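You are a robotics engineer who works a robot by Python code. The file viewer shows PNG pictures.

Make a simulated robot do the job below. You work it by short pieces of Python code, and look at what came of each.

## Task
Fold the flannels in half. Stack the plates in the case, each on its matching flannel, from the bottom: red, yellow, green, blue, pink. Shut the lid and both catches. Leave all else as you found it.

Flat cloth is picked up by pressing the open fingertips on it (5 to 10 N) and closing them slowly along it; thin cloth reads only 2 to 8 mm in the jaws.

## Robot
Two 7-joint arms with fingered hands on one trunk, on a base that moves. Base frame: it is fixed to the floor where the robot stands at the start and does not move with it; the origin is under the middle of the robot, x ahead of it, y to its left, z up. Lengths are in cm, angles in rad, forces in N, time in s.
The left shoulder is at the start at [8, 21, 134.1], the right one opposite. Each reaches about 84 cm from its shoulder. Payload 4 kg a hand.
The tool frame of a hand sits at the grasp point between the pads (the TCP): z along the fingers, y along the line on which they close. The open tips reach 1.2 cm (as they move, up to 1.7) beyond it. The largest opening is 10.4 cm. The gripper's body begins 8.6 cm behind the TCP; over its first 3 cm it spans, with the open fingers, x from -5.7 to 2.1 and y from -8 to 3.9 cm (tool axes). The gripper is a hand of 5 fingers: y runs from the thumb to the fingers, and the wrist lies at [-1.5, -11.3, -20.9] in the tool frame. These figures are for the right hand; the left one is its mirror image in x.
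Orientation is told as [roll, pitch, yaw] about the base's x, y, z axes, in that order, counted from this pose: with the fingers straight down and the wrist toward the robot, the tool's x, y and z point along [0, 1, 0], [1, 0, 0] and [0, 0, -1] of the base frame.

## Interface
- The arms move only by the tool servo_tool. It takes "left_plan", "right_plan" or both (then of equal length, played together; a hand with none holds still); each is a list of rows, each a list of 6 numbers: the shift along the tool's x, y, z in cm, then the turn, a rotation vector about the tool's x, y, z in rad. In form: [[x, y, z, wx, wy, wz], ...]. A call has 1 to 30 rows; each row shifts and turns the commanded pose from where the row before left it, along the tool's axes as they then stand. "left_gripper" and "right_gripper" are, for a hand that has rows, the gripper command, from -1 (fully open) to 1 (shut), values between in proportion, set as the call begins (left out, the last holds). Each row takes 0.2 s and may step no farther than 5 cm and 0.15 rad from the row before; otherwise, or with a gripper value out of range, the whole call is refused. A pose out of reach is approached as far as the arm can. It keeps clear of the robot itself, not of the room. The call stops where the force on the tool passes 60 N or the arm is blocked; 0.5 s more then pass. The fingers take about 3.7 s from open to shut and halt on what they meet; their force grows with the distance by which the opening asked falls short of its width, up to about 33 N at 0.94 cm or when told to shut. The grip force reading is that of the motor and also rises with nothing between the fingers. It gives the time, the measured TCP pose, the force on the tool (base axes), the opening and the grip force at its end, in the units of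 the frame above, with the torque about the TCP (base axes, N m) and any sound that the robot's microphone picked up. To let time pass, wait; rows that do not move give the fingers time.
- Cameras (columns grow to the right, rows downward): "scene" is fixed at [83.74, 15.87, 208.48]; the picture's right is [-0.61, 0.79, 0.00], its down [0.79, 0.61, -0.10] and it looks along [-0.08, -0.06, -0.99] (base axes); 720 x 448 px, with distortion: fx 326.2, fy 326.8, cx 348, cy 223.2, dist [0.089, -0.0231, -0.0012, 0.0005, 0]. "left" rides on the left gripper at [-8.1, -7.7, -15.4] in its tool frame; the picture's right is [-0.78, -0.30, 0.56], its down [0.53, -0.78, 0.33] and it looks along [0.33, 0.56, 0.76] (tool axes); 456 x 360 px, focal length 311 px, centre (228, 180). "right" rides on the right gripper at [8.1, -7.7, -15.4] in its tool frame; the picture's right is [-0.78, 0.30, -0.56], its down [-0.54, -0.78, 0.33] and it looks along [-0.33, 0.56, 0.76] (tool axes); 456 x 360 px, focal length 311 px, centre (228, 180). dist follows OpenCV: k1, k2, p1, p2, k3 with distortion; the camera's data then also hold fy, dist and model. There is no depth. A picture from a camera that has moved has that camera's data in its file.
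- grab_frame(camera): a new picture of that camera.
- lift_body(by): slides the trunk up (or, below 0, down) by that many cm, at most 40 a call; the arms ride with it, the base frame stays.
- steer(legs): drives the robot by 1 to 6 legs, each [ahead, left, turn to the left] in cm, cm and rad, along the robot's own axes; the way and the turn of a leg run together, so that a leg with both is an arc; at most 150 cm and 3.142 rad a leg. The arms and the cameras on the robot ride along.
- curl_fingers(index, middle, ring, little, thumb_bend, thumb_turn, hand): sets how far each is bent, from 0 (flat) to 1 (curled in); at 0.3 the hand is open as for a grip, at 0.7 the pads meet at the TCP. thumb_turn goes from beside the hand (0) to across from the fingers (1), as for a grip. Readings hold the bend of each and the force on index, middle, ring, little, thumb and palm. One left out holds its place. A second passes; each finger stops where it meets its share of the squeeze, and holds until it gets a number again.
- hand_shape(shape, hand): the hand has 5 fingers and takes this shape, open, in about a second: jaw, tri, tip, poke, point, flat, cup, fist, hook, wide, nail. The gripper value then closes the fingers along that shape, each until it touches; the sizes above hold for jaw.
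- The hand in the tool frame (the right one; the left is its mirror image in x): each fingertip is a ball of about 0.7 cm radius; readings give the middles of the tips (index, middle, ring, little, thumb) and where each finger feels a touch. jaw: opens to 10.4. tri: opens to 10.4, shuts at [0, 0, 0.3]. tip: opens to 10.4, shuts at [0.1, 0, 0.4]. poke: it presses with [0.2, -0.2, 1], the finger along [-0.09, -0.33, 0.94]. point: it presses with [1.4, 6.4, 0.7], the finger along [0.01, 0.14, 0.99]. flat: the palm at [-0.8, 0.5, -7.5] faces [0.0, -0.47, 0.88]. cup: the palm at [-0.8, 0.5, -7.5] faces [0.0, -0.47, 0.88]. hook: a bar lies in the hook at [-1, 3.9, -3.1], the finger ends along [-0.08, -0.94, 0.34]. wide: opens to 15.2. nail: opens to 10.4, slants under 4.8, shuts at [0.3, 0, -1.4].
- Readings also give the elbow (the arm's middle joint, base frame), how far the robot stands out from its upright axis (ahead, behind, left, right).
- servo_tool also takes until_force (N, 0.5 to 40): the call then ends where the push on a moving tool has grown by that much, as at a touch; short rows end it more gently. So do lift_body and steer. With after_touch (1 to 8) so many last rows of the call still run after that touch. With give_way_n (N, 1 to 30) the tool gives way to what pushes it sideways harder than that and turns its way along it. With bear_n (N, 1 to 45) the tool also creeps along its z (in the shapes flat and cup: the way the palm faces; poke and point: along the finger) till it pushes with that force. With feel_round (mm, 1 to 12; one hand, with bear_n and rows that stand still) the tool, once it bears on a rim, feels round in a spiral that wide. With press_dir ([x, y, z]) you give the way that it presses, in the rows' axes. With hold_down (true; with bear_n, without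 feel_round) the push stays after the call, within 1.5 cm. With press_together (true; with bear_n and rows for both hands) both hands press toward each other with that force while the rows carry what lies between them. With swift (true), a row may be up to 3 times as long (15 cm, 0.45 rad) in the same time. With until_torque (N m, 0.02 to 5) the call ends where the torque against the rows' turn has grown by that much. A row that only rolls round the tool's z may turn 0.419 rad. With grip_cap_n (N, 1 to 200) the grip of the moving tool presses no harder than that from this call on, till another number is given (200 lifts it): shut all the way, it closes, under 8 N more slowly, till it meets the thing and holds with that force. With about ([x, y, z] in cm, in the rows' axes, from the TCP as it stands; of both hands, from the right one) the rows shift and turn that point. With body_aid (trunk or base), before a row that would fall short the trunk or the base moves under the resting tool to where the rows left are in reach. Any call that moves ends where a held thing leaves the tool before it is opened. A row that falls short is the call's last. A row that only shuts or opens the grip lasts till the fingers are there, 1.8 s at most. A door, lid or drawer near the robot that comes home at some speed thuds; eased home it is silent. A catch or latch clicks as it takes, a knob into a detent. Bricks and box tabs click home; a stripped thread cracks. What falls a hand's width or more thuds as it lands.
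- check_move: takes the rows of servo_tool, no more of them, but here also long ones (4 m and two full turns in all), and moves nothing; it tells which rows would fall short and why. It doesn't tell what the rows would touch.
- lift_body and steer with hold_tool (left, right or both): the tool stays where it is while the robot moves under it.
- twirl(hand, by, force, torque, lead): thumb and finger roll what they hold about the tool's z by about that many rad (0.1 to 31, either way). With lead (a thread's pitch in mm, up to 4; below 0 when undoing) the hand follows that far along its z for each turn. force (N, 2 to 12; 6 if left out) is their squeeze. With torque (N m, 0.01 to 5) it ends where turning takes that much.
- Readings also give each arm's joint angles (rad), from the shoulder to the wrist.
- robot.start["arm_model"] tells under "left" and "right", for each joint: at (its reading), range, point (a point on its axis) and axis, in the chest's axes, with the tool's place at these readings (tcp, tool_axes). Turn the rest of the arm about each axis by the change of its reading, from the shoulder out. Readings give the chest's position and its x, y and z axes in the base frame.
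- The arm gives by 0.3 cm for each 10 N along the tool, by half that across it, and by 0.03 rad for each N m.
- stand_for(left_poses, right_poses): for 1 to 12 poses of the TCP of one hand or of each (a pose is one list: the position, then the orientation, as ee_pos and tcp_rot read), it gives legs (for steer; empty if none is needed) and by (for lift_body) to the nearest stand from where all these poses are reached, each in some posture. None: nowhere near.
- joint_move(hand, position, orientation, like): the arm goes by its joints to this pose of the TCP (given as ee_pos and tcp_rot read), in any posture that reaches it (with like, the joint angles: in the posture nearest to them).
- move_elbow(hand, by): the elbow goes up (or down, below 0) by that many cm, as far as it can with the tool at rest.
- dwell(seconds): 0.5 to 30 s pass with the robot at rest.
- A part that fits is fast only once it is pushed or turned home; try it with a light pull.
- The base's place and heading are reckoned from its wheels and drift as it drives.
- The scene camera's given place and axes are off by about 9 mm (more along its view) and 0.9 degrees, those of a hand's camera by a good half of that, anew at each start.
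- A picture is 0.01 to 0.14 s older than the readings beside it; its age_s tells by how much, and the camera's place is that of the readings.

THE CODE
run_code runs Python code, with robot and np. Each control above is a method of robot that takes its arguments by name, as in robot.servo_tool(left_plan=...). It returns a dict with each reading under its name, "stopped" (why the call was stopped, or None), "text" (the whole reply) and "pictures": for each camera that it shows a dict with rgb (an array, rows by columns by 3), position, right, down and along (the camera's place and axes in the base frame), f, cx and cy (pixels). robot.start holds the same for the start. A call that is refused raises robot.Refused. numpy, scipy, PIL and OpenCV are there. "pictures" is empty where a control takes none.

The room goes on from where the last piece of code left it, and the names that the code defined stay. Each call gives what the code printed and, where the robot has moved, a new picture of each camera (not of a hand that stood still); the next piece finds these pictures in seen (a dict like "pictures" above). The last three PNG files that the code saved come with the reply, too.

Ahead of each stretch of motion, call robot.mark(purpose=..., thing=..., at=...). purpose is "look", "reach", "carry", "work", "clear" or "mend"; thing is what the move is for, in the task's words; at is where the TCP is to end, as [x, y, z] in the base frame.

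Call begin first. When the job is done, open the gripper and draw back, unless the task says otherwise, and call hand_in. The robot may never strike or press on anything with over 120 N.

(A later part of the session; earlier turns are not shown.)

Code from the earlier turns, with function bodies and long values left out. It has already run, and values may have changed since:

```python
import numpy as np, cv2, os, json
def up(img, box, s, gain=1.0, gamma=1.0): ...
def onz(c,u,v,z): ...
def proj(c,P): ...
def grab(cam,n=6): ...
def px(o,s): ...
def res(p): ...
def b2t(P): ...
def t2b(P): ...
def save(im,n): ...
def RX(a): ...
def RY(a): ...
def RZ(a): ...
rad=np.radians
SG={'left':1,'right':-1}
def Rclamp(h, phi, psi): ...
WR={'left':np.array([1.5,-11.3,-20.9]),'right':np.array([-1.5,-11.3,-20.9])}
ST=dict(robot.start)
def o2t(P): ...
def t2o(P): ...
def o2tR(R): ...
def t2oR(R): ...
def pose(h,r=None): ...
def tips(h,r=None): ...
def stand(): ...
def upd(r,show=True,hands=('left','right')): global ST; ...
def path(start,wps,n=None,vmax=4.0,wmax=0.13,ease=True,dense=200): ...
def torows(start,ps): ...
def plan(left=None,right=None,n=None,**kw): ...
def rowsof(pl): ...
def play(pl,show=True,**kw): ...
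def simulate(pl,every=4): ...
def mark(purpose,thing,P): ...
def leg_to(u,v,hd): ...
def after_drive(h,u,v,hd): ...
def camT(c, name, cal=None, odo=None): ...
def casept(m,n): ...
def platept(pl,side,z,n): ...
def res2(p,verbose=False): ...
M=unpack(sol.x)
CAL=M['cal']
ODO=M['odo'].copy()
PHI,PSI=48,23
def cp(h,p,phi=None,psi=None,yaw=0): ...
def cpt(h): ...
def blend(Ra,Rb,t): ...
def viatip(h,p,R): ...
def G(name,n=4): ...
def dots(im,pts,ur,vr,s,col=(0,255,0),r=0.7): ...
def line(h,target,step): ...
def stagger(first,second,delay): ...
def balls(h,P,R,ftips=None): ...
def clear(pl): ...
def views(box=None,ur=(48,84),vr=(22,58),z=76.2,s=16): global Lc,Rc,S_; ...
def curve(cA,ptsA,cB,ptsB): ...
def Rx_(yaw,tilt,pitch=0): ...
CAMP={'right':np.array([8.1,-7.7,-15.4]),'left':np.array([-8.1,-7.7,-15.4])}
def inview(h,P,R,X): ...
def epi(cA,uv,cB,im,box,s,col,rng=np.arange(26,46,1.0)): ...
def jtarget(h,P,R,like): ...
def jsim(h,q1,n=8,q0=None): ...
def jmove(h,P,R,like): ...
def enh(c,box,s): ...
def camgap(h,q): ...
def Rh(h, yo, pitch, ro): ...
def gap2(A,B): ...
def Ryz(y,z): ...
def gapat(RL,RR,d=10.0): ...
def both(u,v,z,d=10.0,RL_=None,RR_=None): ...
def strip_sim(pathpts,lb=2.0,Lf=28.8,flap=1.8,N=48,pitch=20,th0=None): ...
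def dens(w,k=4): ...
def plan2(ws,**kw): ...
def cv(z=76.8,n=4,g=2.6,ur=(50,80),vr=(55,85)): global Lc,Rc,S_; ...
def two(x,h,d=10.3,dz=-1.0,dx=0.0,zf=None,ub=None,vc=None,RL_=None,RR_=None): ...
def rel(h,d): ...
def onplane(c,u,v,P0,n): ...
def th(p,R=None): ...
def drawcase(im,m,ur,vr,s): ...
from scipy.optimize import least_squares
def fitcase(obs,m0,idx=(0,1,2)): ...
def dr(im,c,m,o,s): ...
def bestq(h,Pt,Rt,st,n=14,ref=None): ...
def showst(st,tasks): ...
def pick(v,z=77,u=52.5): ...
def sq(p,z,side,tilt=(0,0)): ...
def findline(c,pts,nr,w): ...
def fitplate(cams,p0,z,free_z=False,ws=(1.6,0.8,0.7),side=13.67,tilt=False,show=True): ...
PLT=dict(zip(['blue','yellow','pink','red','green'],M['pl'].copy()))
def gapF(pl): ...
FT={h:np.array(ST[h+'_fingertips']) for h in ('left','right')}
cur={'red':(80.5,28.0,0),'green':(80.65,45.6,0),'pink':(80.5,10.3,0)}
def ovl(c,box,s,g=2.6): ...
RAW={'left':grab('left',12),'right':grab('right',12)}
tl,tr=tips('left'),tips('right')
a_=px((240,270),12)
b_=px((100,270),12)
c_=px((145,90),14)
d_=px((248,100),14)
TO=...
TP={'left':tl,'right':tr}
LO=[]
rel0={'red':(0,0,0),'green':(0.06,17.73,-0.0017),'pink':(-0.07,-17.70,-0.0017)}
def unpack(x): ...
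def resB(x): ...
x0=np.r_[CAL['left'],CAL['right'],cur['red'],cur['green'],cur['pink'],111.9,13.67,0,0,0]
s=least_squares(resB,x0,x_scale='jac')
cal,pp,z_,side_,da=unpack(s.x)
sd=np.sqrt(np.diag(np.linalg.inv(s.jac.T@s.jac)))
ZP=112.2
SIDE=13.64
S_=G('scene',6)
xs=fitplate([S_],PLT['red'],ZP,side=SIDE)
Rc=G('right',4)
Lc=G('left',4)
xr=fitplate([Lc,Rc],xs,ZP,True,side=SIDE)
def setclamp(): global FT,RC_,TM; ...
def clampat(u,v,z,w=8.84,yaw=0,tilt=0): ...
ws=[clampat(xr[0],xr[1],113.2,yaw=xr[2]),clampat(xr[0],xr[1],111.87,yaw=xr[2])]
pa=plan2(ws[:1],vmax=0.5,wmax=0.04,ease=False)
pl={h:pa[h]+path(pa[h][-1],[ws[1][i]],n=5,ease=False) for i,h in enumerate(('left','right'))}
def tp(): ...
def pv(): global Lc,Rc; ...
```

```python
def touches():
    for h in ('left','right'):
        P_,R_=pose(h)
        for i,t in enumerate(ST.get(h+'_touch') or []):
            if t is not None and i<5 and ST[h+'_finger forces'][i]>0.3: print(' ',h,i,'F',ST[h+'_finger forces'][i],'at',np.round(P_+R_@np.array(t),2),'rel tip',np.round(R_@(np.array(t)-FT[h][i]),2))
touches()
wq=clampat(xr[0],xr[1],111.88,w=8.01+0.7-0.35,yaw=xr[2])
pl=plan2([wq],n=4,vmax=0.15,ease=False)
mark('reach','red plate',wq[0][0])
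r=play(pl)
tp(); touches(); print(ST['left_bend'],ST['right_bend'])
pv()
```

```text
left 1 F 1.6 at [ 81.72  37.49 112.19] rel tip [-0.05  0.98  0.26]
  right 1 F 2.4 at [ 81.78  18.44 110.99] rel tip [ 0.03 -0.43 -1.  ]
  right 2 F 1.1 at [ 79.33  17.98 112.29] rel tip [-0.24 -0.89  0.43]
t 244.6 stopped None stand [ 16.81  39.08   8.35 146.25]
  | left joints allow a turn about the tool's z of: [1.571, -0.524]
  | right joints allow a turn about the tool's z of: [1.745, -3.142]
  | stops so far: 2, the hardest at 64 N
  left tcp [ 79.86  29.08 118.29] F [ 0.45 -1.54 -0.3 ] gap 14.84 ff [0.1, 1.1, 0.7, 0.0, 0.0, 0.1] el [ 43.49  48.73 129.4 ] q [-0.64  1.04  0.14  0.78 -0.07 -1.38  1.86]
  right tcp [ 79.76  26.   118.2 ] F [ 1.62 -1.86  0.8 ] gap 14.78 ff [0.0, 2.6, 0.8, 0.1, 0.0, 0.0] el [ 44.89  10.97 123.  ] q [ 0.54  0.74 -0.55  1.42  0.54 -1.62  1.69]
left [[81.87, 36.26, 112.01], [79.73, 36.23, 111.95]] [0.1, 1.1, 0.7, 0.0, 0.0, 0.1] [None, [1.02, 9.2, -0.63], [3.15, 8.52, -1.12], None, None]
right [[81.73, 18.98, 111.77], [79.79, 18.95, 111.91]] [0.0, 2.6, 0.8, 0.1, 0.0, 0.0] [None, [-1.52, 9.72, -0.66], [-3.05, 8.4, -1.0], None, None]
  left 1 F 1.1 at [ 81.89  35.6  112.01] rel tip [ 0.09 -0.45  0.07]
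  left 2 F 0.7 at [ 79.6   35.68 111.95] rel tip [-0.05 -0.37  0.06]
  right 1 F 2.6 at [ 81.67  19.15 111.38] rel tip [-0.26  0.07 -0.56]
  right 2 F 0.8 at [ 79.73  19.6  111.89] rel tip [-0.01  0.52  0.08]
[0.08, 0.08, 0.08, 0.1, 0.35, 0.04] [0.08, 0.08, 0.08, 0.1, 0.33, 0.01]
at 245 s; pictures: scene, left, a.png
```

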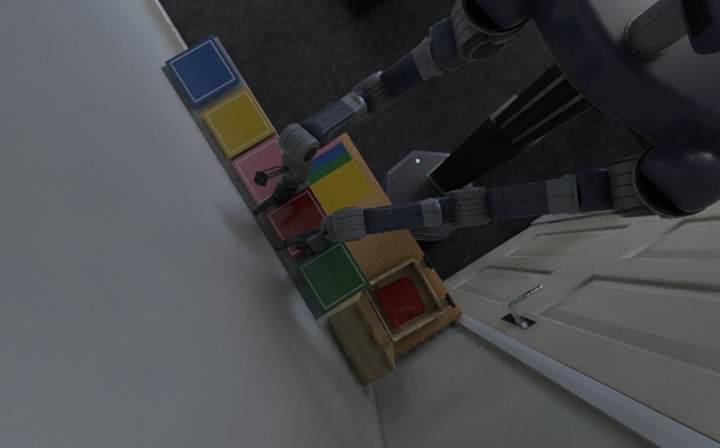

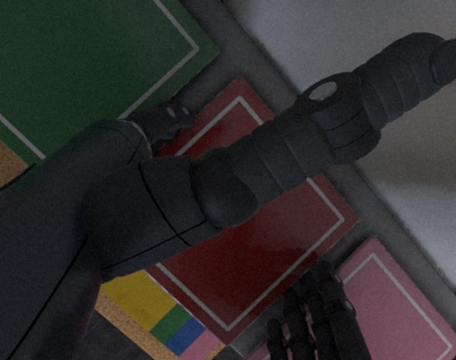

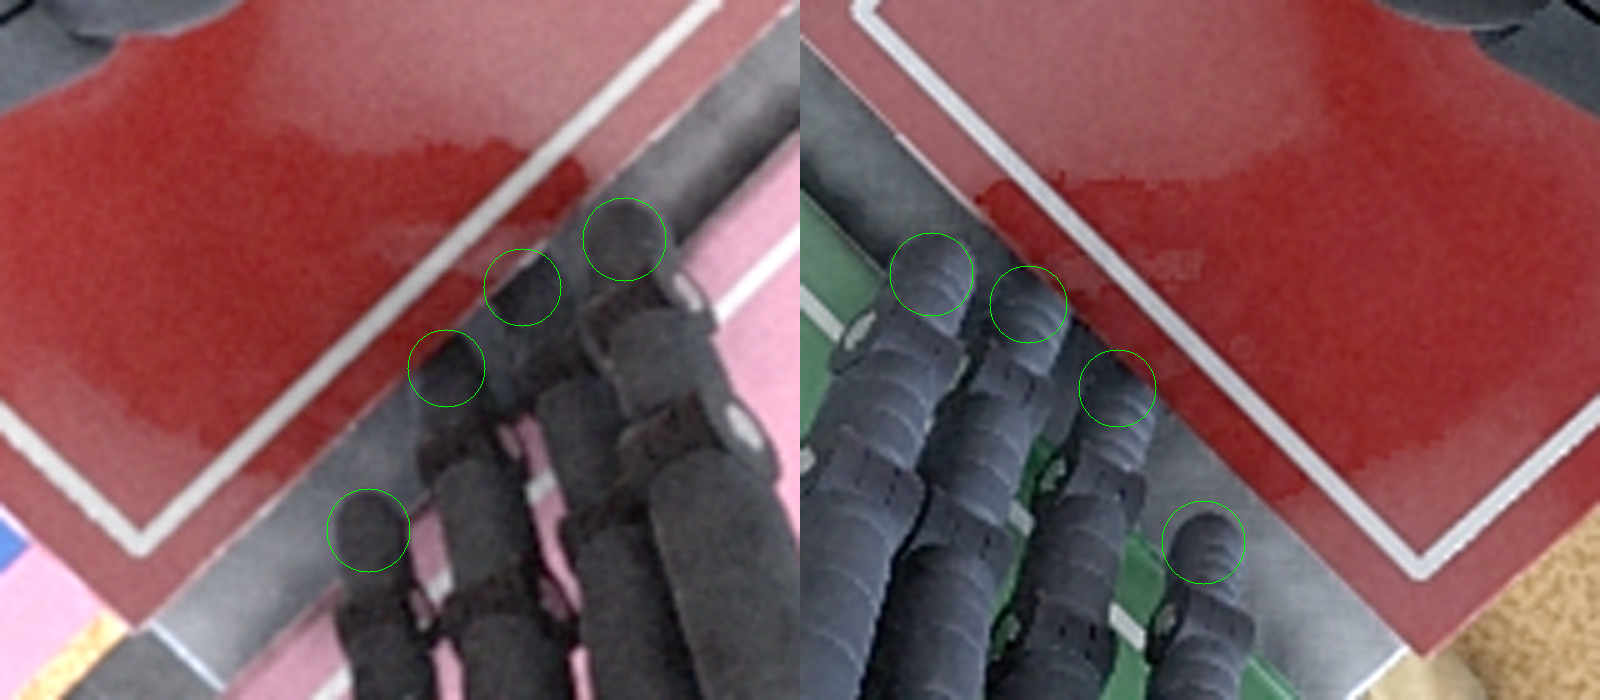

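```python
def unl(): return {h:pose(h)[0]+pose(h)[1]@TM[h] for h in ('left','right')}
print(unl())
wq=clampat(xr[0],xr[1],111.93,w=7.85,yaw=xr[2])
pl=plan2([wq],n=3,vmax=0.2,ease=False)
r=play(pl)
print(unl());tp(); touches(); print(ST['left_bend'],ST['right_bend'])
```

```text
{'left': array([ 80.72,  36.05, 111.92]), 'right': array([ 80.83,  19.08, 111.87])}
t 245.9 stopped None stand [ 16.81  39.08   8.35 146.25]
  | left joints allow a turn about the tool's z of: [1.571, -0.524]
  | right joints allow a turn about the tool's z of: [1.745, -3.142]
  | stops so far: 2, the hardest at 64 N
  left tcp [ 79.91  28.83 118.25] F [ 2.53  4.2  -0.4 ] gap 14.84 ff [0.1, 3.1, 3.2, 0.1, 0.0, 0.0] el [ 43.56  48.55 129.6 ] q [-0.65  1.05  0.13  0.76 -0.07 -1.37  1.86]
  right tcp [ 79.6   26.48 118.24] F [ 0.02 -5.41  1.1 ] gap 14.78 ff [0.1, 4.0, 1.6, 0.0, 0.1, 0.1] el [ 45.17  11.07 123.1 ] q [ 0.53  0.75 -0.55  1.42  0.54 -1.64  1.7 ]
{'left': array([ 80.8 ,  35.82, 111.89]), 'right': array([ 80.67,  19.51, 111.97])}
left [[81.97, 35.96, 112.08], [79.77, 35.86, 112.08]] [0.1, 3.1, 3.2, 0.1, 0.0, 0.0] [None, [0.92, 9.22, -0.66], [2.95, 8.62, -1.08], None, None]
right [[81.58, 18.95, 111.86], [79.54, 18.88, 111.86]] [0.1, 4.0, 1.6, 0.0, 0.1, 0.1] [None, [-1.25, 9.67, -0.95], [-3.21, 8.8, -1.37], None, None]
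  left 1 F 3.1 at [ 82.05  35.39 112.03] rel tip [ 0.18 -0.43  0.11]
  left 2 F 3.2 at [ 79.89  35.47 111.91] rel tip [ 0.17 -0.35  0.05]
  right 1 F 4.0 at [ 81.68  19.41 111.78] rel tip [-0.08 -0.1  -0.24]
  right 2 F 1.6 at [ 79.5   19.46 111.88] rel tip [-0.08 -0.04 -0.02]
[0.08, 0.08, 0.08, 0.1, 0.35, 0.04] [0.08, 0.06, 0.06, 0.1, 0.33, 0.01]
at 246 s; pictures: scene
```

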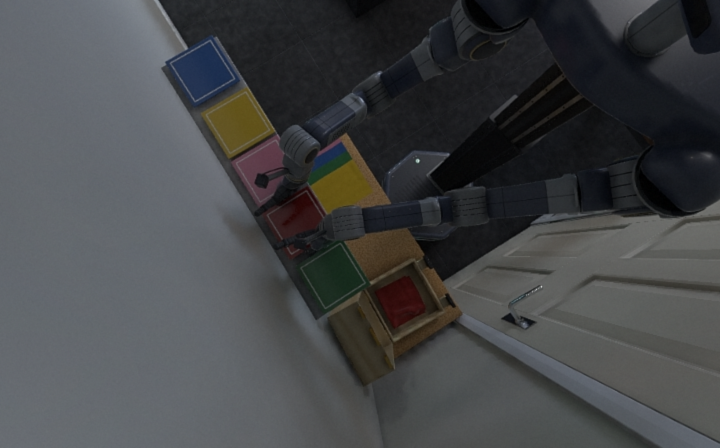

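```python
def relpl(steps):
    # steps: list of (displacement, inward squeeze); relative to the poses as measured now
    o={}
    for h in ('left','right'):
        P_,R_=pose(h); o[h]=[(P_+np.array(d,float)-np.array([0,SG[h]*s_,0]),R_) for d,s_ in steps]
    return o
pl=relpl([((0,0,0),0.12),((0,0,0),0.25),((0,0,0),0.3),((0,0,0.15),0.3),((0,0,0.5),0.3),((0,0,0.9),0.3),((0,0,1.2),0.3)])
mark('carry','red plate',pl['left'][-1][0])
r=play(pl)
print(unl());tp(); touches(); print(ST['left_bend'],ST['right_bend'])
pv()
x_=fitplate([Lc,Rc],(xr[0],xr[1]-0.3,0),113.3,True,side=SIDE,tilt=True)
```

```text
t 248.9 stopped None stand [ 16.81  39.08   8.35 146.25]
  | left joints allow a turn about the tool's z of: [1.571, -0.524]
  | right joints allow a turn about the tool's z of: [1.745, -3.142]
  | stops so far: 2, the hardest at 64 N
  left tcp [ 79.94  28.65 119.4 ] F [ 1.66  4.84 -1.3 ] gap 14.84 ff [0.0, 3.7, 3.2, 0.0, 0.0, 0.0] el [ 43.72  48.39 129.9 ] q [-0.65  1.06  0.13  0.78 -0.07 -1.4   1.86]
  right tcp [ 79.6   26.63 119.34] F [ 0.73 -5.9  -2.8 ] gap 14.78 ff [0.1, 4.2, 2.4, 0.0, 0.0, 0.0] el [ 45.49  11.08 123.4 ] q [ 0.52  0.76 -0.54  1.44  0.54 -1.66  1.72]
{'left': array([ 80.86,  35.66, 113.07]), 'right': array([ 80.64,  19.67, 113.04])}
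left [[81.87, 36.11, 112.92], [79.95, 35.37, 113.35]] [0.0, 3.7, 3.2, 0.0, 0.0, 0.0] [None, [1.18, 9.62, -0.71], [2.79, 9.18, -0.99], None, None]
right [[82.4, 19.17, 113.18], [80.1, 19.12, 113.21]] [0.1, 4.2, 2.4, 0.0, 0.0, 0.0] [None, [-0.54, 9.69, -0.94], [-2.57, 9.03, -1.27], None, None]
  left 1 F 3.7 at [ 82.    35.55 112.87] rel tip [ 0.07 -0.11 -0.23]
  left 2 F 3.2 at [ 80.32  35.6  112.72] rel tip [ 0.53 -0.06 -0.33]
  right 1 F 4.2 at [ 82.31  19.63 113.12] rel tip [ 0.58 -0.04  0.01]
  right 2 F 2.4 at [ 80.15  19.62 112.99] rel tip [ 0.6  -0.05  0.01]
[0.08, 0.05, 0.11, 0.1, 0.35, 0.04] [0.08, 0.04, 0.05, 0.1, 0.33, 0.01]
plate u 80.69 v 27.28 yaw 0.38 z 114.47 tilt 0.1 0.4 n/side [20 26 18  0] med res 0.015
at 249 s; pictures: scene, right, left, a.png
```

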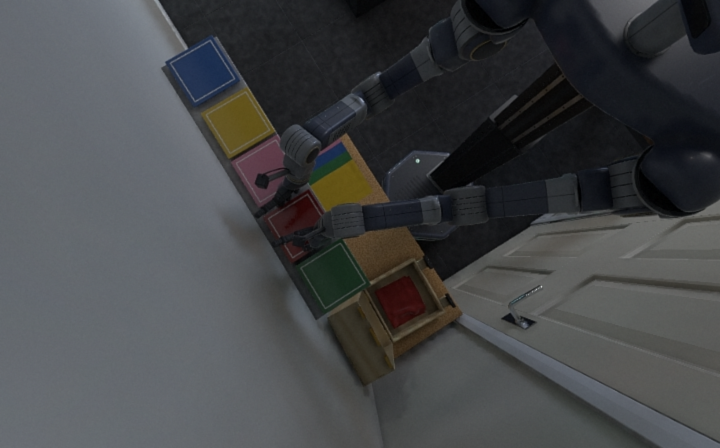

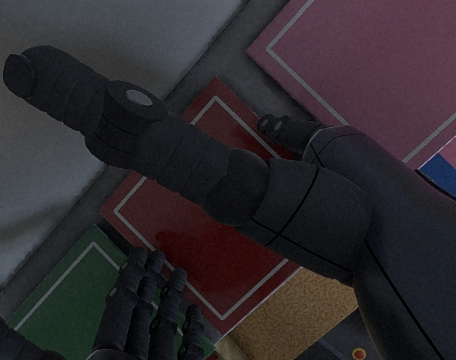

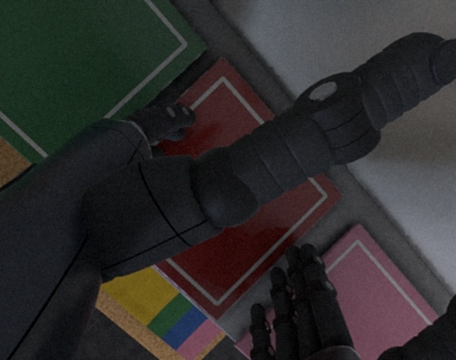

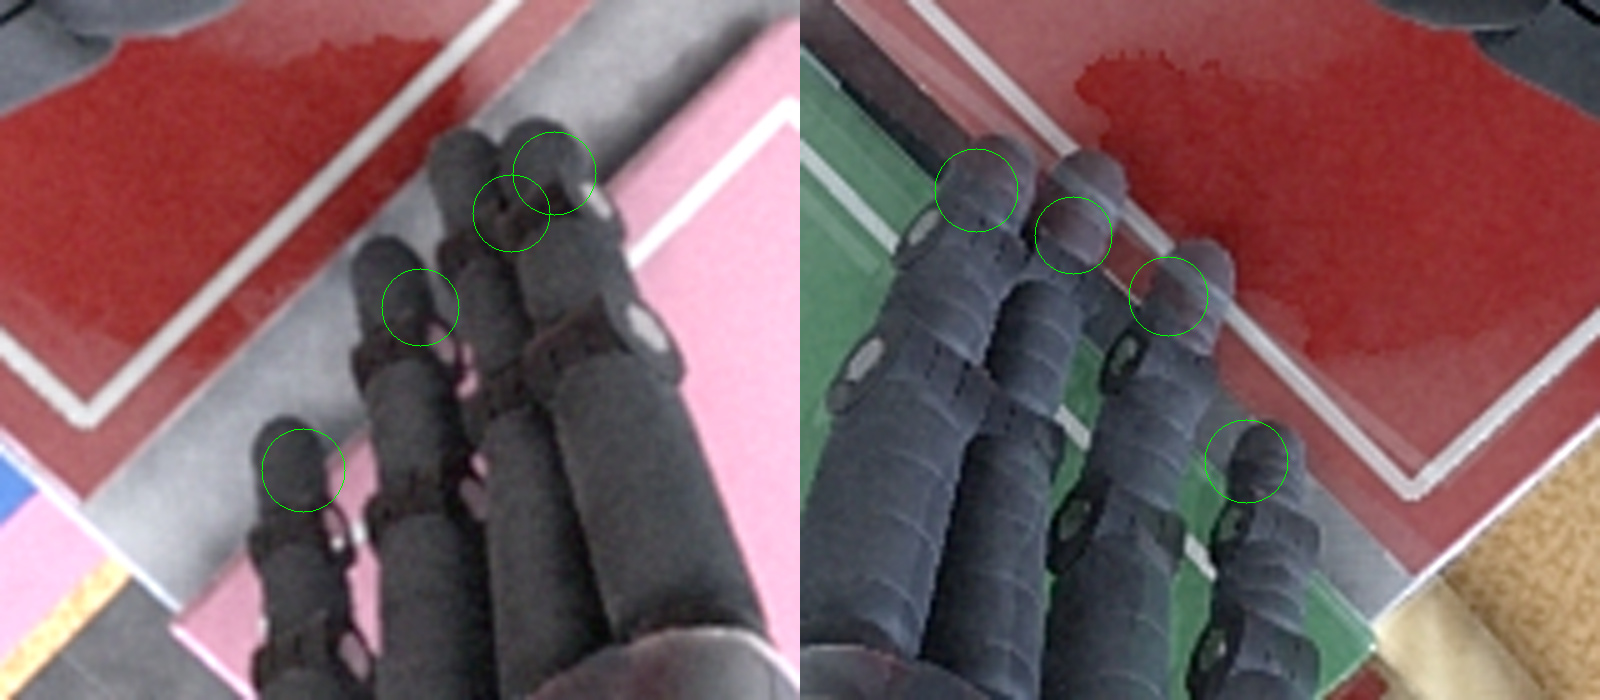

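```python
r=upd(robot.dwell(seconds=0.5)); tp(); touches(); print(ST['left_bend'],ST['right_bend']); print(unl())
print(r['text'][-300:])
pv()
for k,p in (('red',(80.7,27.5,0)),('green',(80.8,45.3,0)),('pink',(80.7,9.9,0))):
    print(k,end=' '); x_=fitplate([Lc,Rc],p,ZP,k=='red',side=SIDE,tilt=k=='red')
```

```text
t 250.0 stopped None stand [ 16.81  39.08   8.35 146.25]
  | stops so far: 2, the hardest at 64 N
  left tcp [ 79.88  28.23 119.55] F [ 0.77 -1.85 -0.5 ] gap 14.84 ff [0.1, 0.1, 0.0, 0.0, 0.1, 0.0] el [ 43.66  48.26 129.9 ] q [-0.65  1.06  0.14  0.78 -0.06 -1.39  1.86]
  right tcp [ 79.59  27.05 119.43] F [1.36 0.06 0.1 ] gap 14.78 ff [0.0, 0.0, 0.0, 0.0, 0.0, 0.0] el [ 45.54  11.21 123.3 ] q [ 0.52  0.76 -0.53  1.44  0.56 -1.65  1.72]
left [[82.11, 35.08, 113.17], [80.02, 34.4, 113.39]] [0.1, 0.1, 0.0, 0.0, 0.1, 0.0] 
right [[82.4, 20.76, 113.26], [79.98, 20.29, 113.19]] [0.0, 0.0, 0.0, 0.0, 0.0, 0.0] 
[0.08, 0.08, 0.14, 0.1, 0.35, 0.04] [0.08, 0.1, 0.1, 0.1, 0.33, 0.01]
{'left': array([ 80.87,  35.11, 113.1 ]), 'right': array([ 80.72,  20.21, 113.03])}
-5.1, 123.3]
trunk travel left (down, up): [-83.7, 0.3]
robot x, y, heading: [28.83, 31.01, -0.209]
stands out: [70.0, 27.0, 30.0, 38.0]
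chest position: [29.23, 30.52, 146.25]
chest axes: [[0.978, -0.2085, -0.0032], [0.2085, 0.978, 0.0013], [0.0028, -0.002, 1.0]]
stops so far: 2, the hardest at 64 N
red plate u 80.47 v 26.92 yaw 0.26 z 113.21 tilt 0.1 24.6 n/side [ 8 12 17 22] med res 0.010
green plate u 80.74 v 46.00 yaw 0.05 z 112.20 tilt 0.0 0.0 n/side [27  6  0 20] med res 0.008
pink plate u 80.78 v 9.34 yaw 0.27 z 112.20 tilt 0.0 0.0 n/side [28  7 21  0] med res 0.016
at 250 s; pictures: scene, a.png
```

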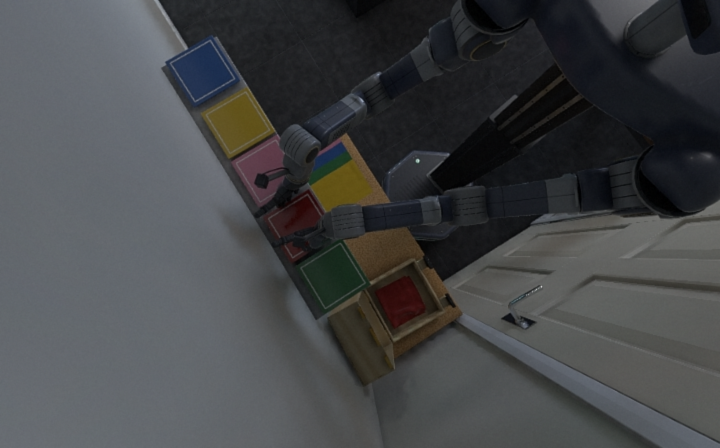

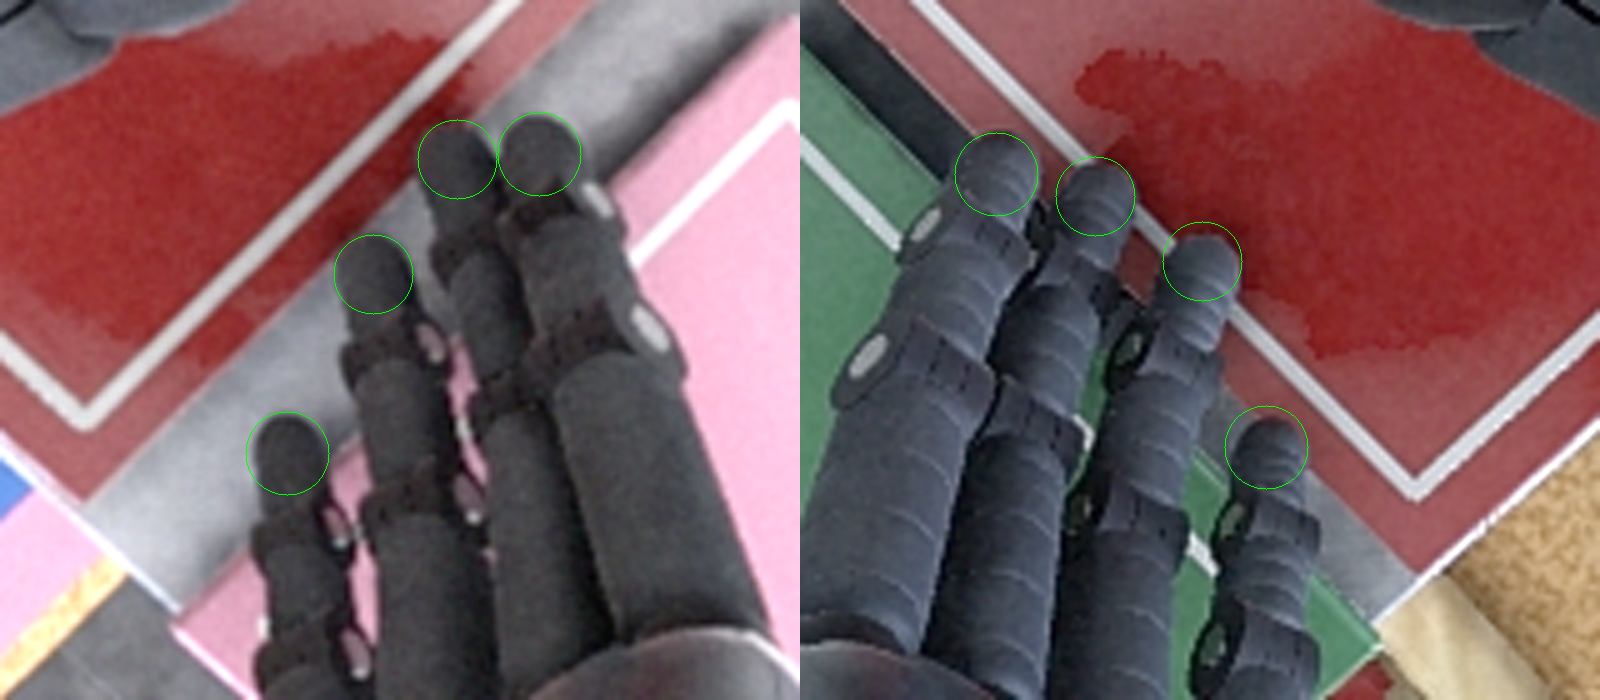

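```python
for k,p in (('red',(80.7,27.6,0)),('green',(80.8,45.3,0)),('pink',(80.7,9.9,0))):
    print(k,end=' '); x_=fitplate([Lc,Rc],p,ZP,False,side=SIDE)
S_=G('scene',6)
for k in ('red','green','pink'): print(k,'scene',end=' '); fitplate([S_],PLT[k],ZP,side=SIDE)
print(ST['left_fingertips'],ST['right_fingertips'])
def Rcl(h,phi,ft=None):
    ft=FT[h] if ft is None else ft
    R_=Rclamp(h,phi,PSI); d=R_@(ft[1]-ft[2]); R_=RZ(-np.arctan2(d[1],d[0]))@R_
    d=R_@(ft[1]-ft[2]); return RY(np.arctan2(d[2],d[0]))@R_
def clampat(u,v,z,w=8.84,yaw=0,tilt=0,phi=(48,48)):
    Q=RZ(yaw)@RY(-rad(tilt)); c=np.array([u,v,z],float); o=[]
    for h,f in zip(('left','right'),phi):
        R_=Q@Rcl(h,f); o.append((c+Q@np.array([0,SG[h]*w,0])-R_@TM[h],R_))
    return tuple(o)
for ph in [(48,48),(42,42),(38,42),(36,44),(34,46),(56,62)]:
    a,b=clampat(80.7,27.6,111.9,8.0,phi=ph)
    print(ph,'gap %.1f'%gap2(balls('left',*a,FT['left']),balls('right',*b,FT['right'])),'wr',a[0]+a[1]@WR['left'],b[0]+b[1]@WR['right'],'cam',a[0]+a[1]@CAMP['left'],b[0]+b[1]@CAMP['right'],'th',a[0]+a[1]@FT['left'][4],b[0]+b[1]@FT['right'][4])
    pl=plan2([clampat(80.7,27.6,113.5,8.0,phi=ph)]); print('   ',robot.check_move(**rowsof(pl))['text'].split('\n')[0])
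```

```text
red plate u 79.95 v 28.48 yaw 0.39 z 112.20 tilt 0.0 0.0 n/side [ 0 25 19 28] med res 0.017
green plate u 80.74 v 46.00 yaw 0.05 z 112.20 tilt 0.0 0.0 n/side [27  6  0 20] med res 0.008
pink plate u 80.78 v 9.34 yaw 0.27 z 112.20 tilt 0.0 0.0 n/side [28  7 21  0] med res 0.016
red scene plate u 81.26 v 28.50 yaw 0.16 z 112.20 tilt 0.0 0.0 n/side [18 13  5 22] med res 0.016
green scene plate u 80.78 v 46.07 yaw -0.14 z 112.20 tilt 0.0 0.0 n/side [22 22 22 22] med res 0.024
pink scene plate u 80.74 v 9.38 yaw -0.07 z 112.20 tilt 0.0 0.0 n/side [15  1  0 13] med res 0.015
[[-0.97, 8.8, -1.68], [0.99, 9.53, -0.92], [2.77, 8.21, -0.95], [4.96, 6.96, -2.9], [-10.72, -2.62, -7.91]] [[1.06, 8.64, -1.4], [-0.41, 9.22, -0.58], [-2.7, 8.7, -1.35], [-4.93, 6.97, -3.06], [10.76, -2.67, -7.88]]
(48, 48) gap 7.1 wr [ 71.04  37.39 138.6 ] [ 71.92  17.6  138.84] cam [ 82.13  34.84 136.19] [ 82.88  20.36 136.07] th [ 87.6   32.24 128.97] [ 88.08  23.14 128.71]
    every row is in reach
(42, 42) gap 3.9 wr [ 71.04  34.82 138.65] [ 71.92  20.19 138.91] cam [ 82.13  32.52 136.01] [ 82.88  22.67 135.89] th [ 87.6   30.61 128.57] [ 88.08  24.73 128.29]
    every row is in reach
(38, 42) gap 2.6 wr [ 71.04  33.12 138.54] [ 71.92  20.19 138.91] cam [ 82.13  30.99 135.76] [ 82.88  22.67 135.89] th [ 87.6   29.56 128.22] [ 88.08  24.73 128.29]
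    every row is in reach
(36, 44) gap 2.6 wr [ 71.04  32.27 138.45] [ 71.92  19.33 138.91] cam [ 82.13  30.23 135.6 ] [ 82.88  21.91 135.97] th [ 87.6   29.05 128.02] [ 88.08  24.21 128.45]
    every row is in reach
(34, 46) gap 2.6 wr [ 71.04  31.43 138.33] [ 71.92  18.47 138.89] cam [ 82.13  29.48 135.42] [ 82.88  21.14 136.03] th [ 87.6   28.54 127.8 ] [ 88.08  23.68 128.59]
    every row is in reach
(56, 62) gap 11.0 wr [ 71.04  40.79 138.15] [ 71.92  11.65 137.72] cam [ 82.13  37.96 136.09] [ 82.88  14.95 135.63] th [ 87.6   34.45 129.26] [ 88.08  19.3  129.07]
    every row is in reach
at 250 s; pictures: scene
```

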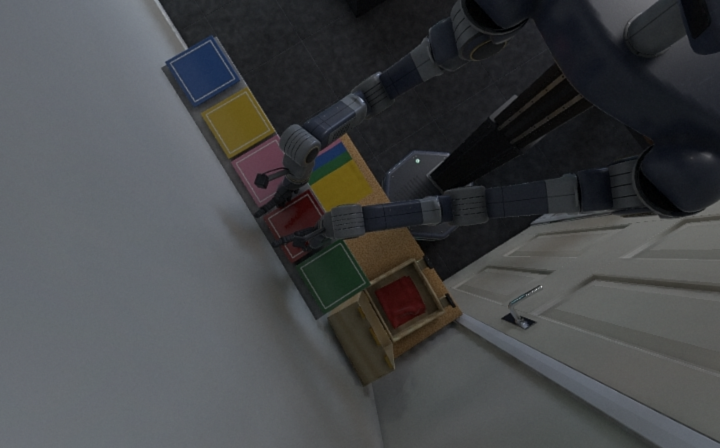

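```python
x_=fitplate([Lc,Rc],(81.2,28.5,0),ZP,False,side=SIDE); xr=x_
PH0=(35,42)
a,b=clampat(xr[0],28.5,113.5,8.78,phi=PH0); b=clampat(xr[0],28.5,113.5,9.1,phi=PH0)[1]
up1=relpl([((0,0,0.35),-0.3)])
pl=plan(left=[up1['left'][0],a],right=[up1['right'][0],b],vmax=1.0,wmax=0.06)
print(len(pl['left']),gapF(pl),robot.check_move(**rowsof(pl))['text'].split('\n')[0])
mark('mend','red plate',a[0])
r=play(pl)
for h in ('left','right'):
    r=upd(robot.curl_fingers(index=.08,middle=.08,ring=.09,little=.1,hand=h),False)
for h in ('left','right'): print(h,ST[h+'_bend'],ST[h+'_fingertips'])
tp(); print(unl())
pv()
x_=fitplate([Lc,Rc],xr,ZP,True,side=SIDE)
```

```text
plate u 81.24 v 28.48 yaw 0.36 z 112.20 tilt 0.0 0.0 n/side [21 23 22 31] med res 0.016
7 [6.5 6.6 6.1 5.5 4.8 3.6 3.2] every row is in reach
t 251.8 stopped None stand [ 16.81  39.08   8.35 146.17]
  | left joints allow a turn about the tool's z of: [2.793, -0.175]
  | right joints allow a turn about the tool's z of: [1.396, -3.142]
  | stops so far: 2, the hardest at 64 N
  left tcp [ 80.5   29.08 118.34] F [ 0.44 -1.22  1.8 ] gap 14.84 ff [0.1, 0.1, 0.0, 0.1, 0.0, 0.0] el [ 45.31  47.27 133.4 ] q [-0.66  1.2   0.05  0.54 -0.19 -1.42  1.92]
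  right tcp [ 80.55  26.91 119.14] F [0.28 1.59 0.3 ] gap 14.78 ff [0.0, 0.0, 0.0, 0.0, 0.1, 0.0] el [ 47.83  11.1  125.3 ] q [ 0.48  0.86 -0.59  1.34  0.52 -1.71  1.76]
left [0.08, 0.08, 0.08, 0.1, 0.35, 0.04] [[-0.97, 8.8, -1.68], [0.99, 9.53, -0.92], [3.16, 8.79, -1.36], [4.96, 6.96, -2.9], [-10.72, -2.62, -7.91]]
right [0.08, 0.08, 0.09, 0.1, 0.33, 0.01] [[1.06, 8.64, -1.4], [-1.03, 9.58, -0.84], [-3.12, 8.72, -1.36], [-4.93, 6.97, -3.06], [10.76, -2.67, -7.88]]
left [[82.4, 37.19, 113.51], [80.06, 37.19, 113.52]] [0.0, 0.1, 0.1, 0.0, 0.0, 0.0] 
right [[82.45, 19.43, 113.4], [80.14, 19.42, 113.63]] [0.1, 0.0, 0.0, 0.0, 0.1, 0.1] 
{'left': array([ 81.16,  37.21, 113.5 ]), 'right': array([ 81.26,  19.38, 113.58])}
plate u 81.26 v 28.48 yaw 0.44 z 112.30 tilt 0.0 0.0 n/side [23 30 31 29] med res 0.019
at 254 s; pictures: scene, right, left, a.png
```

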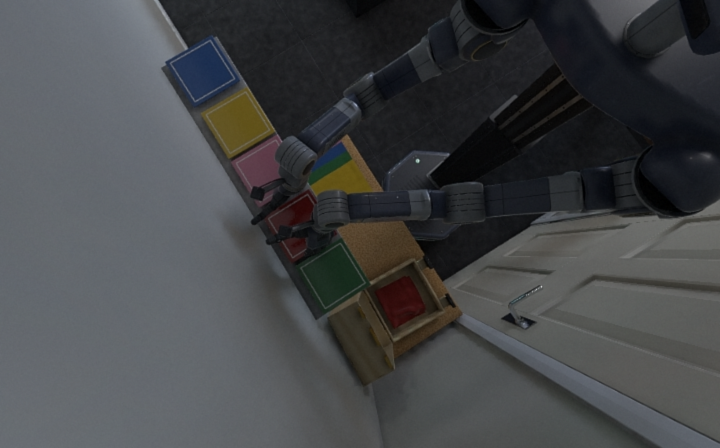

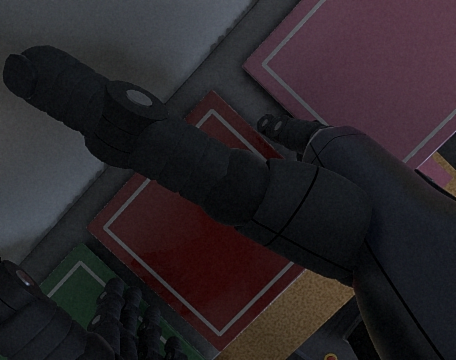

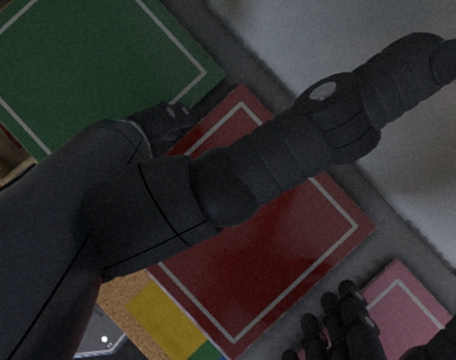

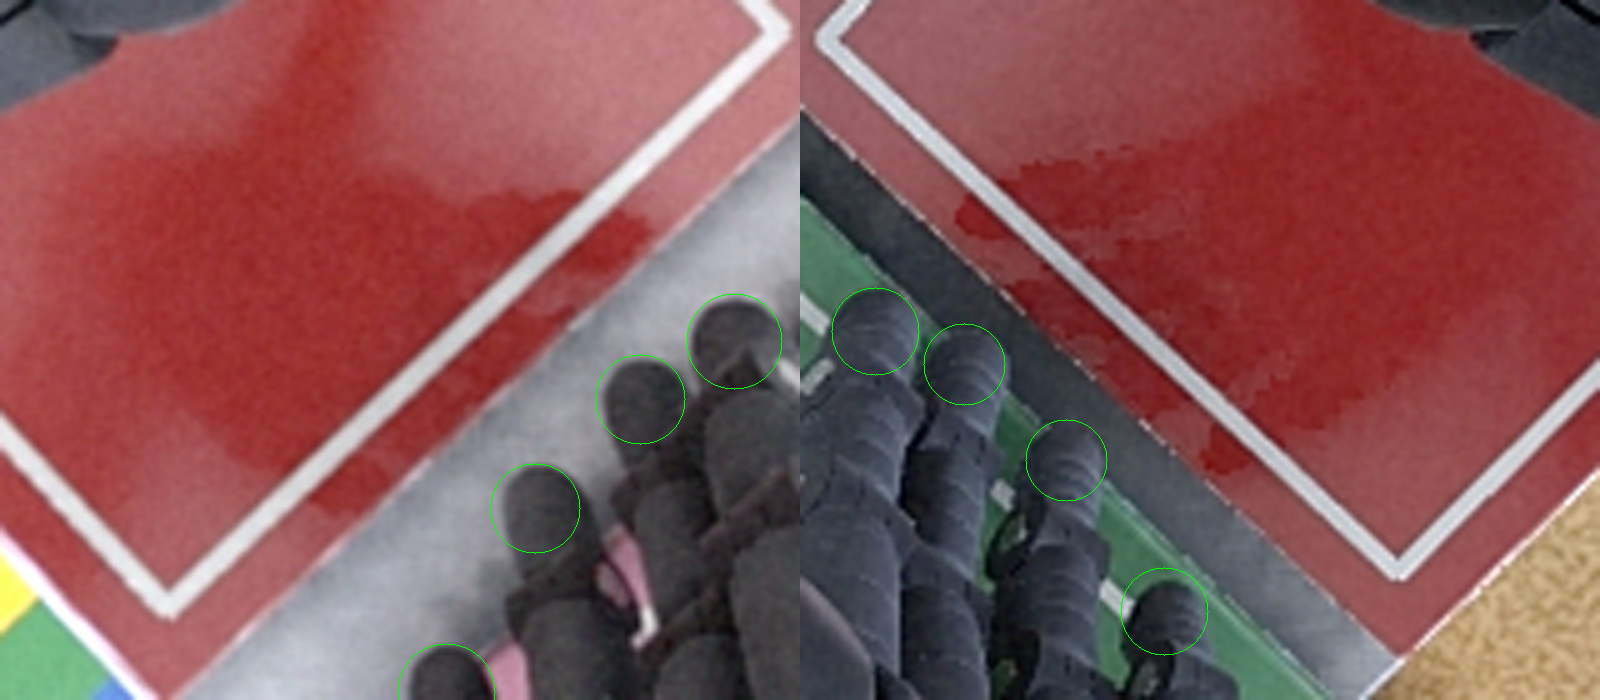

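```python
def move2(dL,dR,n,**kw):
    pl={}
    for h,d in (('left',dL),('right',dR)):
        P_,R_=pose(h); pl[h]=[(P_+np.array(d,float)*(i+1)/n,R_) for i in range(n)]
    return play(pl,**kw)
U=unl()
mark('reach','red plate',pose('left')[0]+[0,0,-1.7])
r=move2(np.array([81.2,37.22,111.83])-U['left'],np.array([81.3,19.68,111.83])-U['right'],5,until_force=8)
print(unl());tp();touches()
if not r['stopped']:
    r=move2((0,-1.0,-0.1),(0,1.1,-0.1),5)
    print(unl());tp();touches(); print(ST['left_bend'],ST['right_bend'])
    pv()
```

```text
t 255.2 stopped None stand [ 16.81  39.08   8.35 146.17]
  | left joints allow a turn about the tool's z of: [2.618, -0.175]
  | right joints allow a turn about the tool's z of: [1.396, -3.142]
  | stops so far: 2, the hardest at 64 N
  left tcp [ 80.61  29.07 116.67] F [ 0.18 -1.1   1.1 ] gap 14.84 ff [0.0, 0.5, 0.0, 0.0, 0.0, 0.1] el [ 45.27  47.37 133.1 ] q [-0.66  1.19  0.05  0.5  -0.19 -1.37  1.93]
  right tcp [ 80.58  27.18 117.51] F [1.11 1.35 2.6 ] gap 14.78 ff [0.0, 2.0, 0.0, 0.0, 0.0, 0.1] el [ 47.28  11.43 124.7 ] q [ 0.47  0.83 -0.6   1.33  0.5  -1.67  1.75]
{'left': array([ 81.27,  37.19, 111.82]), 'right': array([ 81.29,  19.64, 111.87])}
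left [[82.34, 37.62, 111.81], [80.23, 37.25, 111.95]] [0.0, 0.5, 0.0, 0.0, 0.0, 0.1] 
right [[82.42, 19.67, 111.84], [80.24, 19.61, 111.95]] [0.0, 2.0, 0.0, 0.0, 0.0, 0.1] [None, [-1.55, 10.27, -0.74], None, None, None]
  left 1 F 0.5 at [ 82.04  38.35 111.75] rel tip [-0.3   1.15 -0.06]
  right 1 F 2.0 at [ 82.22  19.21 111.02] rel tip [-0.16 -0.44 -0.85]
t 256.7 stopped None stand [ 16.81  39.09   8.35 146.16]
  | left joints allow a turn about the tool's z of: [1.745, -0.175]
  | right joints allow a turn about the tool's z of: [1.396, -3.142]
  | stops so far: 2, the hardest at 64 N
  left tcp [ 80.61  28.49 116.51] F [1.86 6.08 0.6 ] gap 14.84 ff [0.0, 5.1, 1.8, 0.0, 0.1, 0.1] el [ 45.32  46.96 133.7 ] q [-0.67  1.21  0.04  0.46 -0.2  -1.35  1.94]
  right tcp [ 80.54  27.9  117.38] F [ 0.55 -6.28  2.  ] gap 14.78 ff [0.0, 1.7, 5.8, 0.0, 0.1, 0.0] el [ 47.46  11.81 124.7 ] q [ 0.45  0.83 -0.6   1.33  0.48 -1.67  1.77]
{'left': array([ 81.32,  36.68, 111.78]), 'right': array([ 81.2 ,  20.29, 111.84])}
left [[82.49, 36.72, 111.85], [80.4, 36.74, 111.92]] [0.0, 5.1, 1.8, 0.0, 0.1, 0.1] [None, [0.96, 9.02, -0.77], [2.98, 8.4, -1.27], None, None]
right [[82.18, 19.52, 111.86], [80.03, 19.8, 111.81]] [0.0, 1.7, 5.8, 0.0, 0.1, 0.0] [None, [-1.23, 9.84, -1.08], [-3.16, 8.79, -1.43], None, None]
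  left 1 F 5.1 at [ 82.45  36.16 111.96] rel tip [ 0.06 -0.52  0.19]
  left 2 F 1.8 at [ 80.28  36.28 112.  ] rel tip [ 0.04 -0.4   0.22]
  right 1 F 1.7 at [ 82.25  19.95 111.61] rel tip [-0.05 -0.33 -0.23]
  right 2 F 5.8 at [ 80.06  20.22 111.9 ] rel tip [-0.05 -0.07  0.05]
[0.08, 0.08, 0.08, 0.1, 0.35, 0.04] [0.08, 0.05, 0.06, 0.1, 0.33, 0.01]
at 257 s; pictures: scene, right, left, a.png
```

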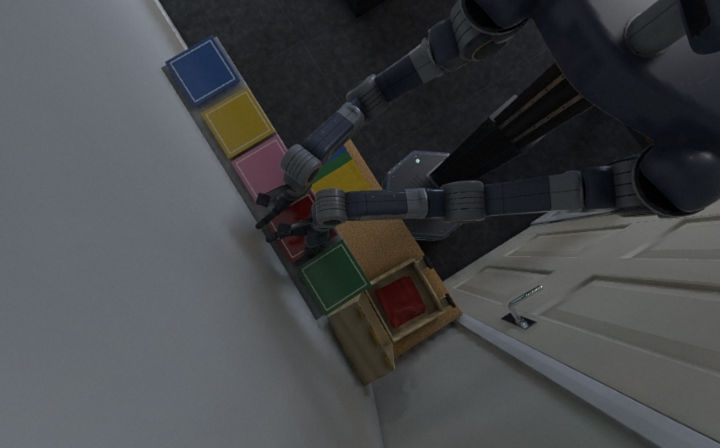

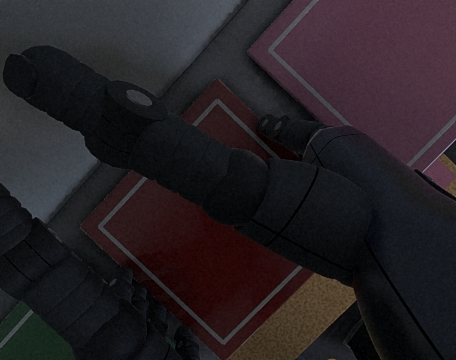

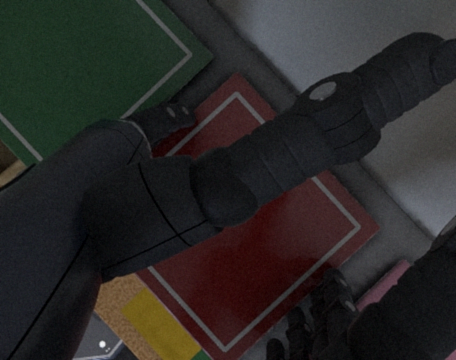

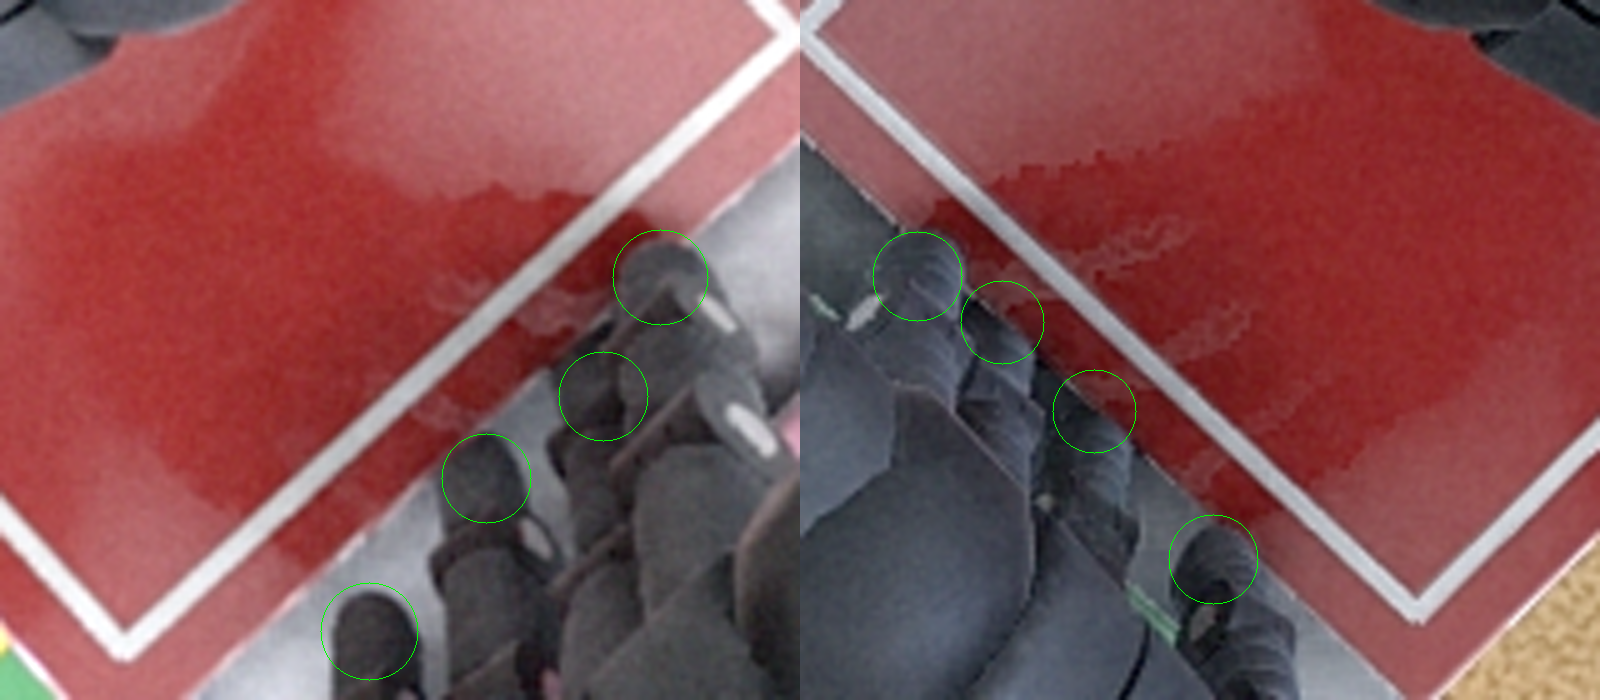

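```python
def rollpl(steps,piv=None):
    # steps: (droll_left, droll_right, displacement, inward); roll about the loaded fingertips, + = wrist outward
    o={}
    for j,h in enumerate(('left','right')):
        P_,R_=pose(h); c=tips(h)[1:3].mean(0) if piv is None else piv[h]; o[h]=[]
        for s_ in steps:
            Q=RX(-SG[h]*rad(s_[j])); o[h].append((c+Q@(P_-c)+np.array(s_[2],float)-np.array([0,SG[h]*s_[3],0]),Q@R_))
    return o
st_=[(0,0,(0,0,-0.1),0.05)]+[(22*t,22*t,(0,0,-0.1+0.2*t),0.05+0.15*t) for t in (0.08,0.22,0.38,0.54,0.7,0.86,1.0)]+[(22,22,(0,0,z),0.2) for z in (0.3,0.6,0.9,1.1)]
pl=rollpl(st_)
print([np.round(P_+R_@WR['left'],1) for P_,R_ in (pl['left'][0],pl['left'][-1])],robot.check_move(**rowsof(pl))['text'].split('\n')[0])
mark('carry','red plate',pl['left'][-1][0])
r=play(pl)
print(unl());tp();touches(); print(ST['left_bend'],ST['right_bend'])
for i in range(3):
    a_,b_=G('left',1),G('right',1); x_=fitplate([a_,b_],(81.25,28.25,0),113.4,True,side=SIDE,tilt=True,ws=(1.0,0.8,0.7))
r=upd(robot.dwell(seconds=2.0)); tp(); touches()
pv(); x_=fitplate([Lc,Rc],(81.25,28.25,0),113.4,True,side=SIDE,tilt=True,ws=(1.0,0.8,0.7))
```

```text
[array([ 71.8,  32.5, 138.1]), array([ 71.8,  42.5, 139. ])] every row is in reach
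t 260.1 stopped None stand [ 16.81  39.08   8.35 146.17]
  | left joints allow a turn about the tool's z of: [1.396, -0.524]
  | right joints allow a turn about the tool's z of: [1.222, -2.793]
  | stops so far: 2, the hardest at 64 N
  left tcp [ 80.69  30.97 120.21] F [ 2.89  6.77 -0.8 ] gap 14.76 ff [0.1, 5.6, 4.9, 0.0, 0.0, 0.1] el [ 43.87  49.73 129.1 ] q [-0.59  1.03  0.23  0.84  0.05 -1.4   1.78]
  right tcp [ 80.61  25.16 120.91] F [-0.44 -8.55 -2.6 ] gap 14.78 ff [0.4, 1.3, 8.6, 0.1, 0.1, 0.0] el [ 45.98  10.63 123.8 ] q [ 0.55  0.79 -0.39  1.29  0.77 -1.66  1.64]
{'left': array([ 81.35,  36.9 , 112.84]), 'right': array([ 81.24,  20.08, 112.97])}
left [[83.39, 36.54, 113.38], [81.22, 36.81, 113.33]] [0.1, 5.6, 4.9, 0.0, 0.0, 0.1] [None, [0.18, 9.04, -0.47], [2.15, 8.35, -0.88], None, None]
right [[82.36, 19.74, 112.8], [80.06, 19.95, 113.04]] [0.4, 1.3, 8.6, 0.1, 0.1, 0.0] [[0.89, 9.31, -1.14], [-1.11, 9.33, -0.93], [-3.19, 8.72, -1.03], None, None]
  left 1 F 5.6 at [ 83.27  36.24 113.32] rel tip [ 0.86 -0.67  0.48]
  left 2 F 4.9 at [ 81.15  36.23 113.34] rel tip [ 0.87 -0.66  0.5 ]
  right 0 F 0.4 at [ 84.1   20.02 113.83] rel tip [ 0.08 -0.06 -0.73]
  right 1 F 1.3 at [ 82.26  20.21 113.04] rel tip [-0.07  0.13  0.07]
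  right 2 F 8.6 at [ 80.11  20.4  112.89] rel tip [-0.04  0.31 -0.09]
[0.08, 0.1, 0.09, 0.1, 0.35, 0.04] [0.08, 0.06, 0.08, 0.1, 0.33, 0.01]
plate u 80.57 v 28.07 yaw -0.01 z 113.39 tilt -11.2 1.4 n/side [ 6 13 30 22] med res 0.010
plate u 81.00 v 28.17 yaw -0.71 z 113.59 tilt -11.7 1.1 n/side [17 23 31 22] med res 0.029
plate u 81.11 v 28.35 yaw -0.56 z 113.48 tilt -11.3 -0.3 n/side [21 23 31 22] med res 0.023
t 266.2 stopped None stand [ 16.81  39.08   8.35 146.17]
  | stops so far: 2, the hardest at 64 N
  left tcp [ 80.64  30.24 120.6 ] F [ 3.16 -2.59  6.2 ] gap 14.82 ff [0.1, 4.6, 0.1, 0.1, 0.1, 0.0] el [ 43.81  49.6  129.1 ] q [-0.59  1.03  0.24  0.84  0.07 -1.39  1.77]
  right tcp [ 80.58  25.74 121.07] F [ 1.46  1.27 -0.7 ] gap 14.78 ff [0.1, 0.0, 0.0, 0.1, 0.0, 0.1] el [ 45.94  10.72 123.8 ] q [ 0.55  0.79 -0.38  1.29  0.79 -1.65  1.63]
left [[82.92, 36.7, 113.13], [80.35, 36.08, 113.16]] [0.1, 4.6, 0.1, 0.1, 0.1, 0.0] [None, [1.1, 10.76, -1.33], None, None, None]
right [[82.32, 20.89, 112.95], [80.0, 21.76, 113.59]] [0.1, 0.0, 0.0, 0.1, 0.0, 0.1] 
  left 1 F 4.6 at [ 82.87  36.91 112.28] rel tip [ 0.39  0.97 -0.79]
plate u 81.58 v 29.41 yaw -5.95 z 112.21 tilt -0.0 0.2 n/side [17 19 26 29] med res 0.016
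at 266 s; pictures: scene, right, left, a.png
```

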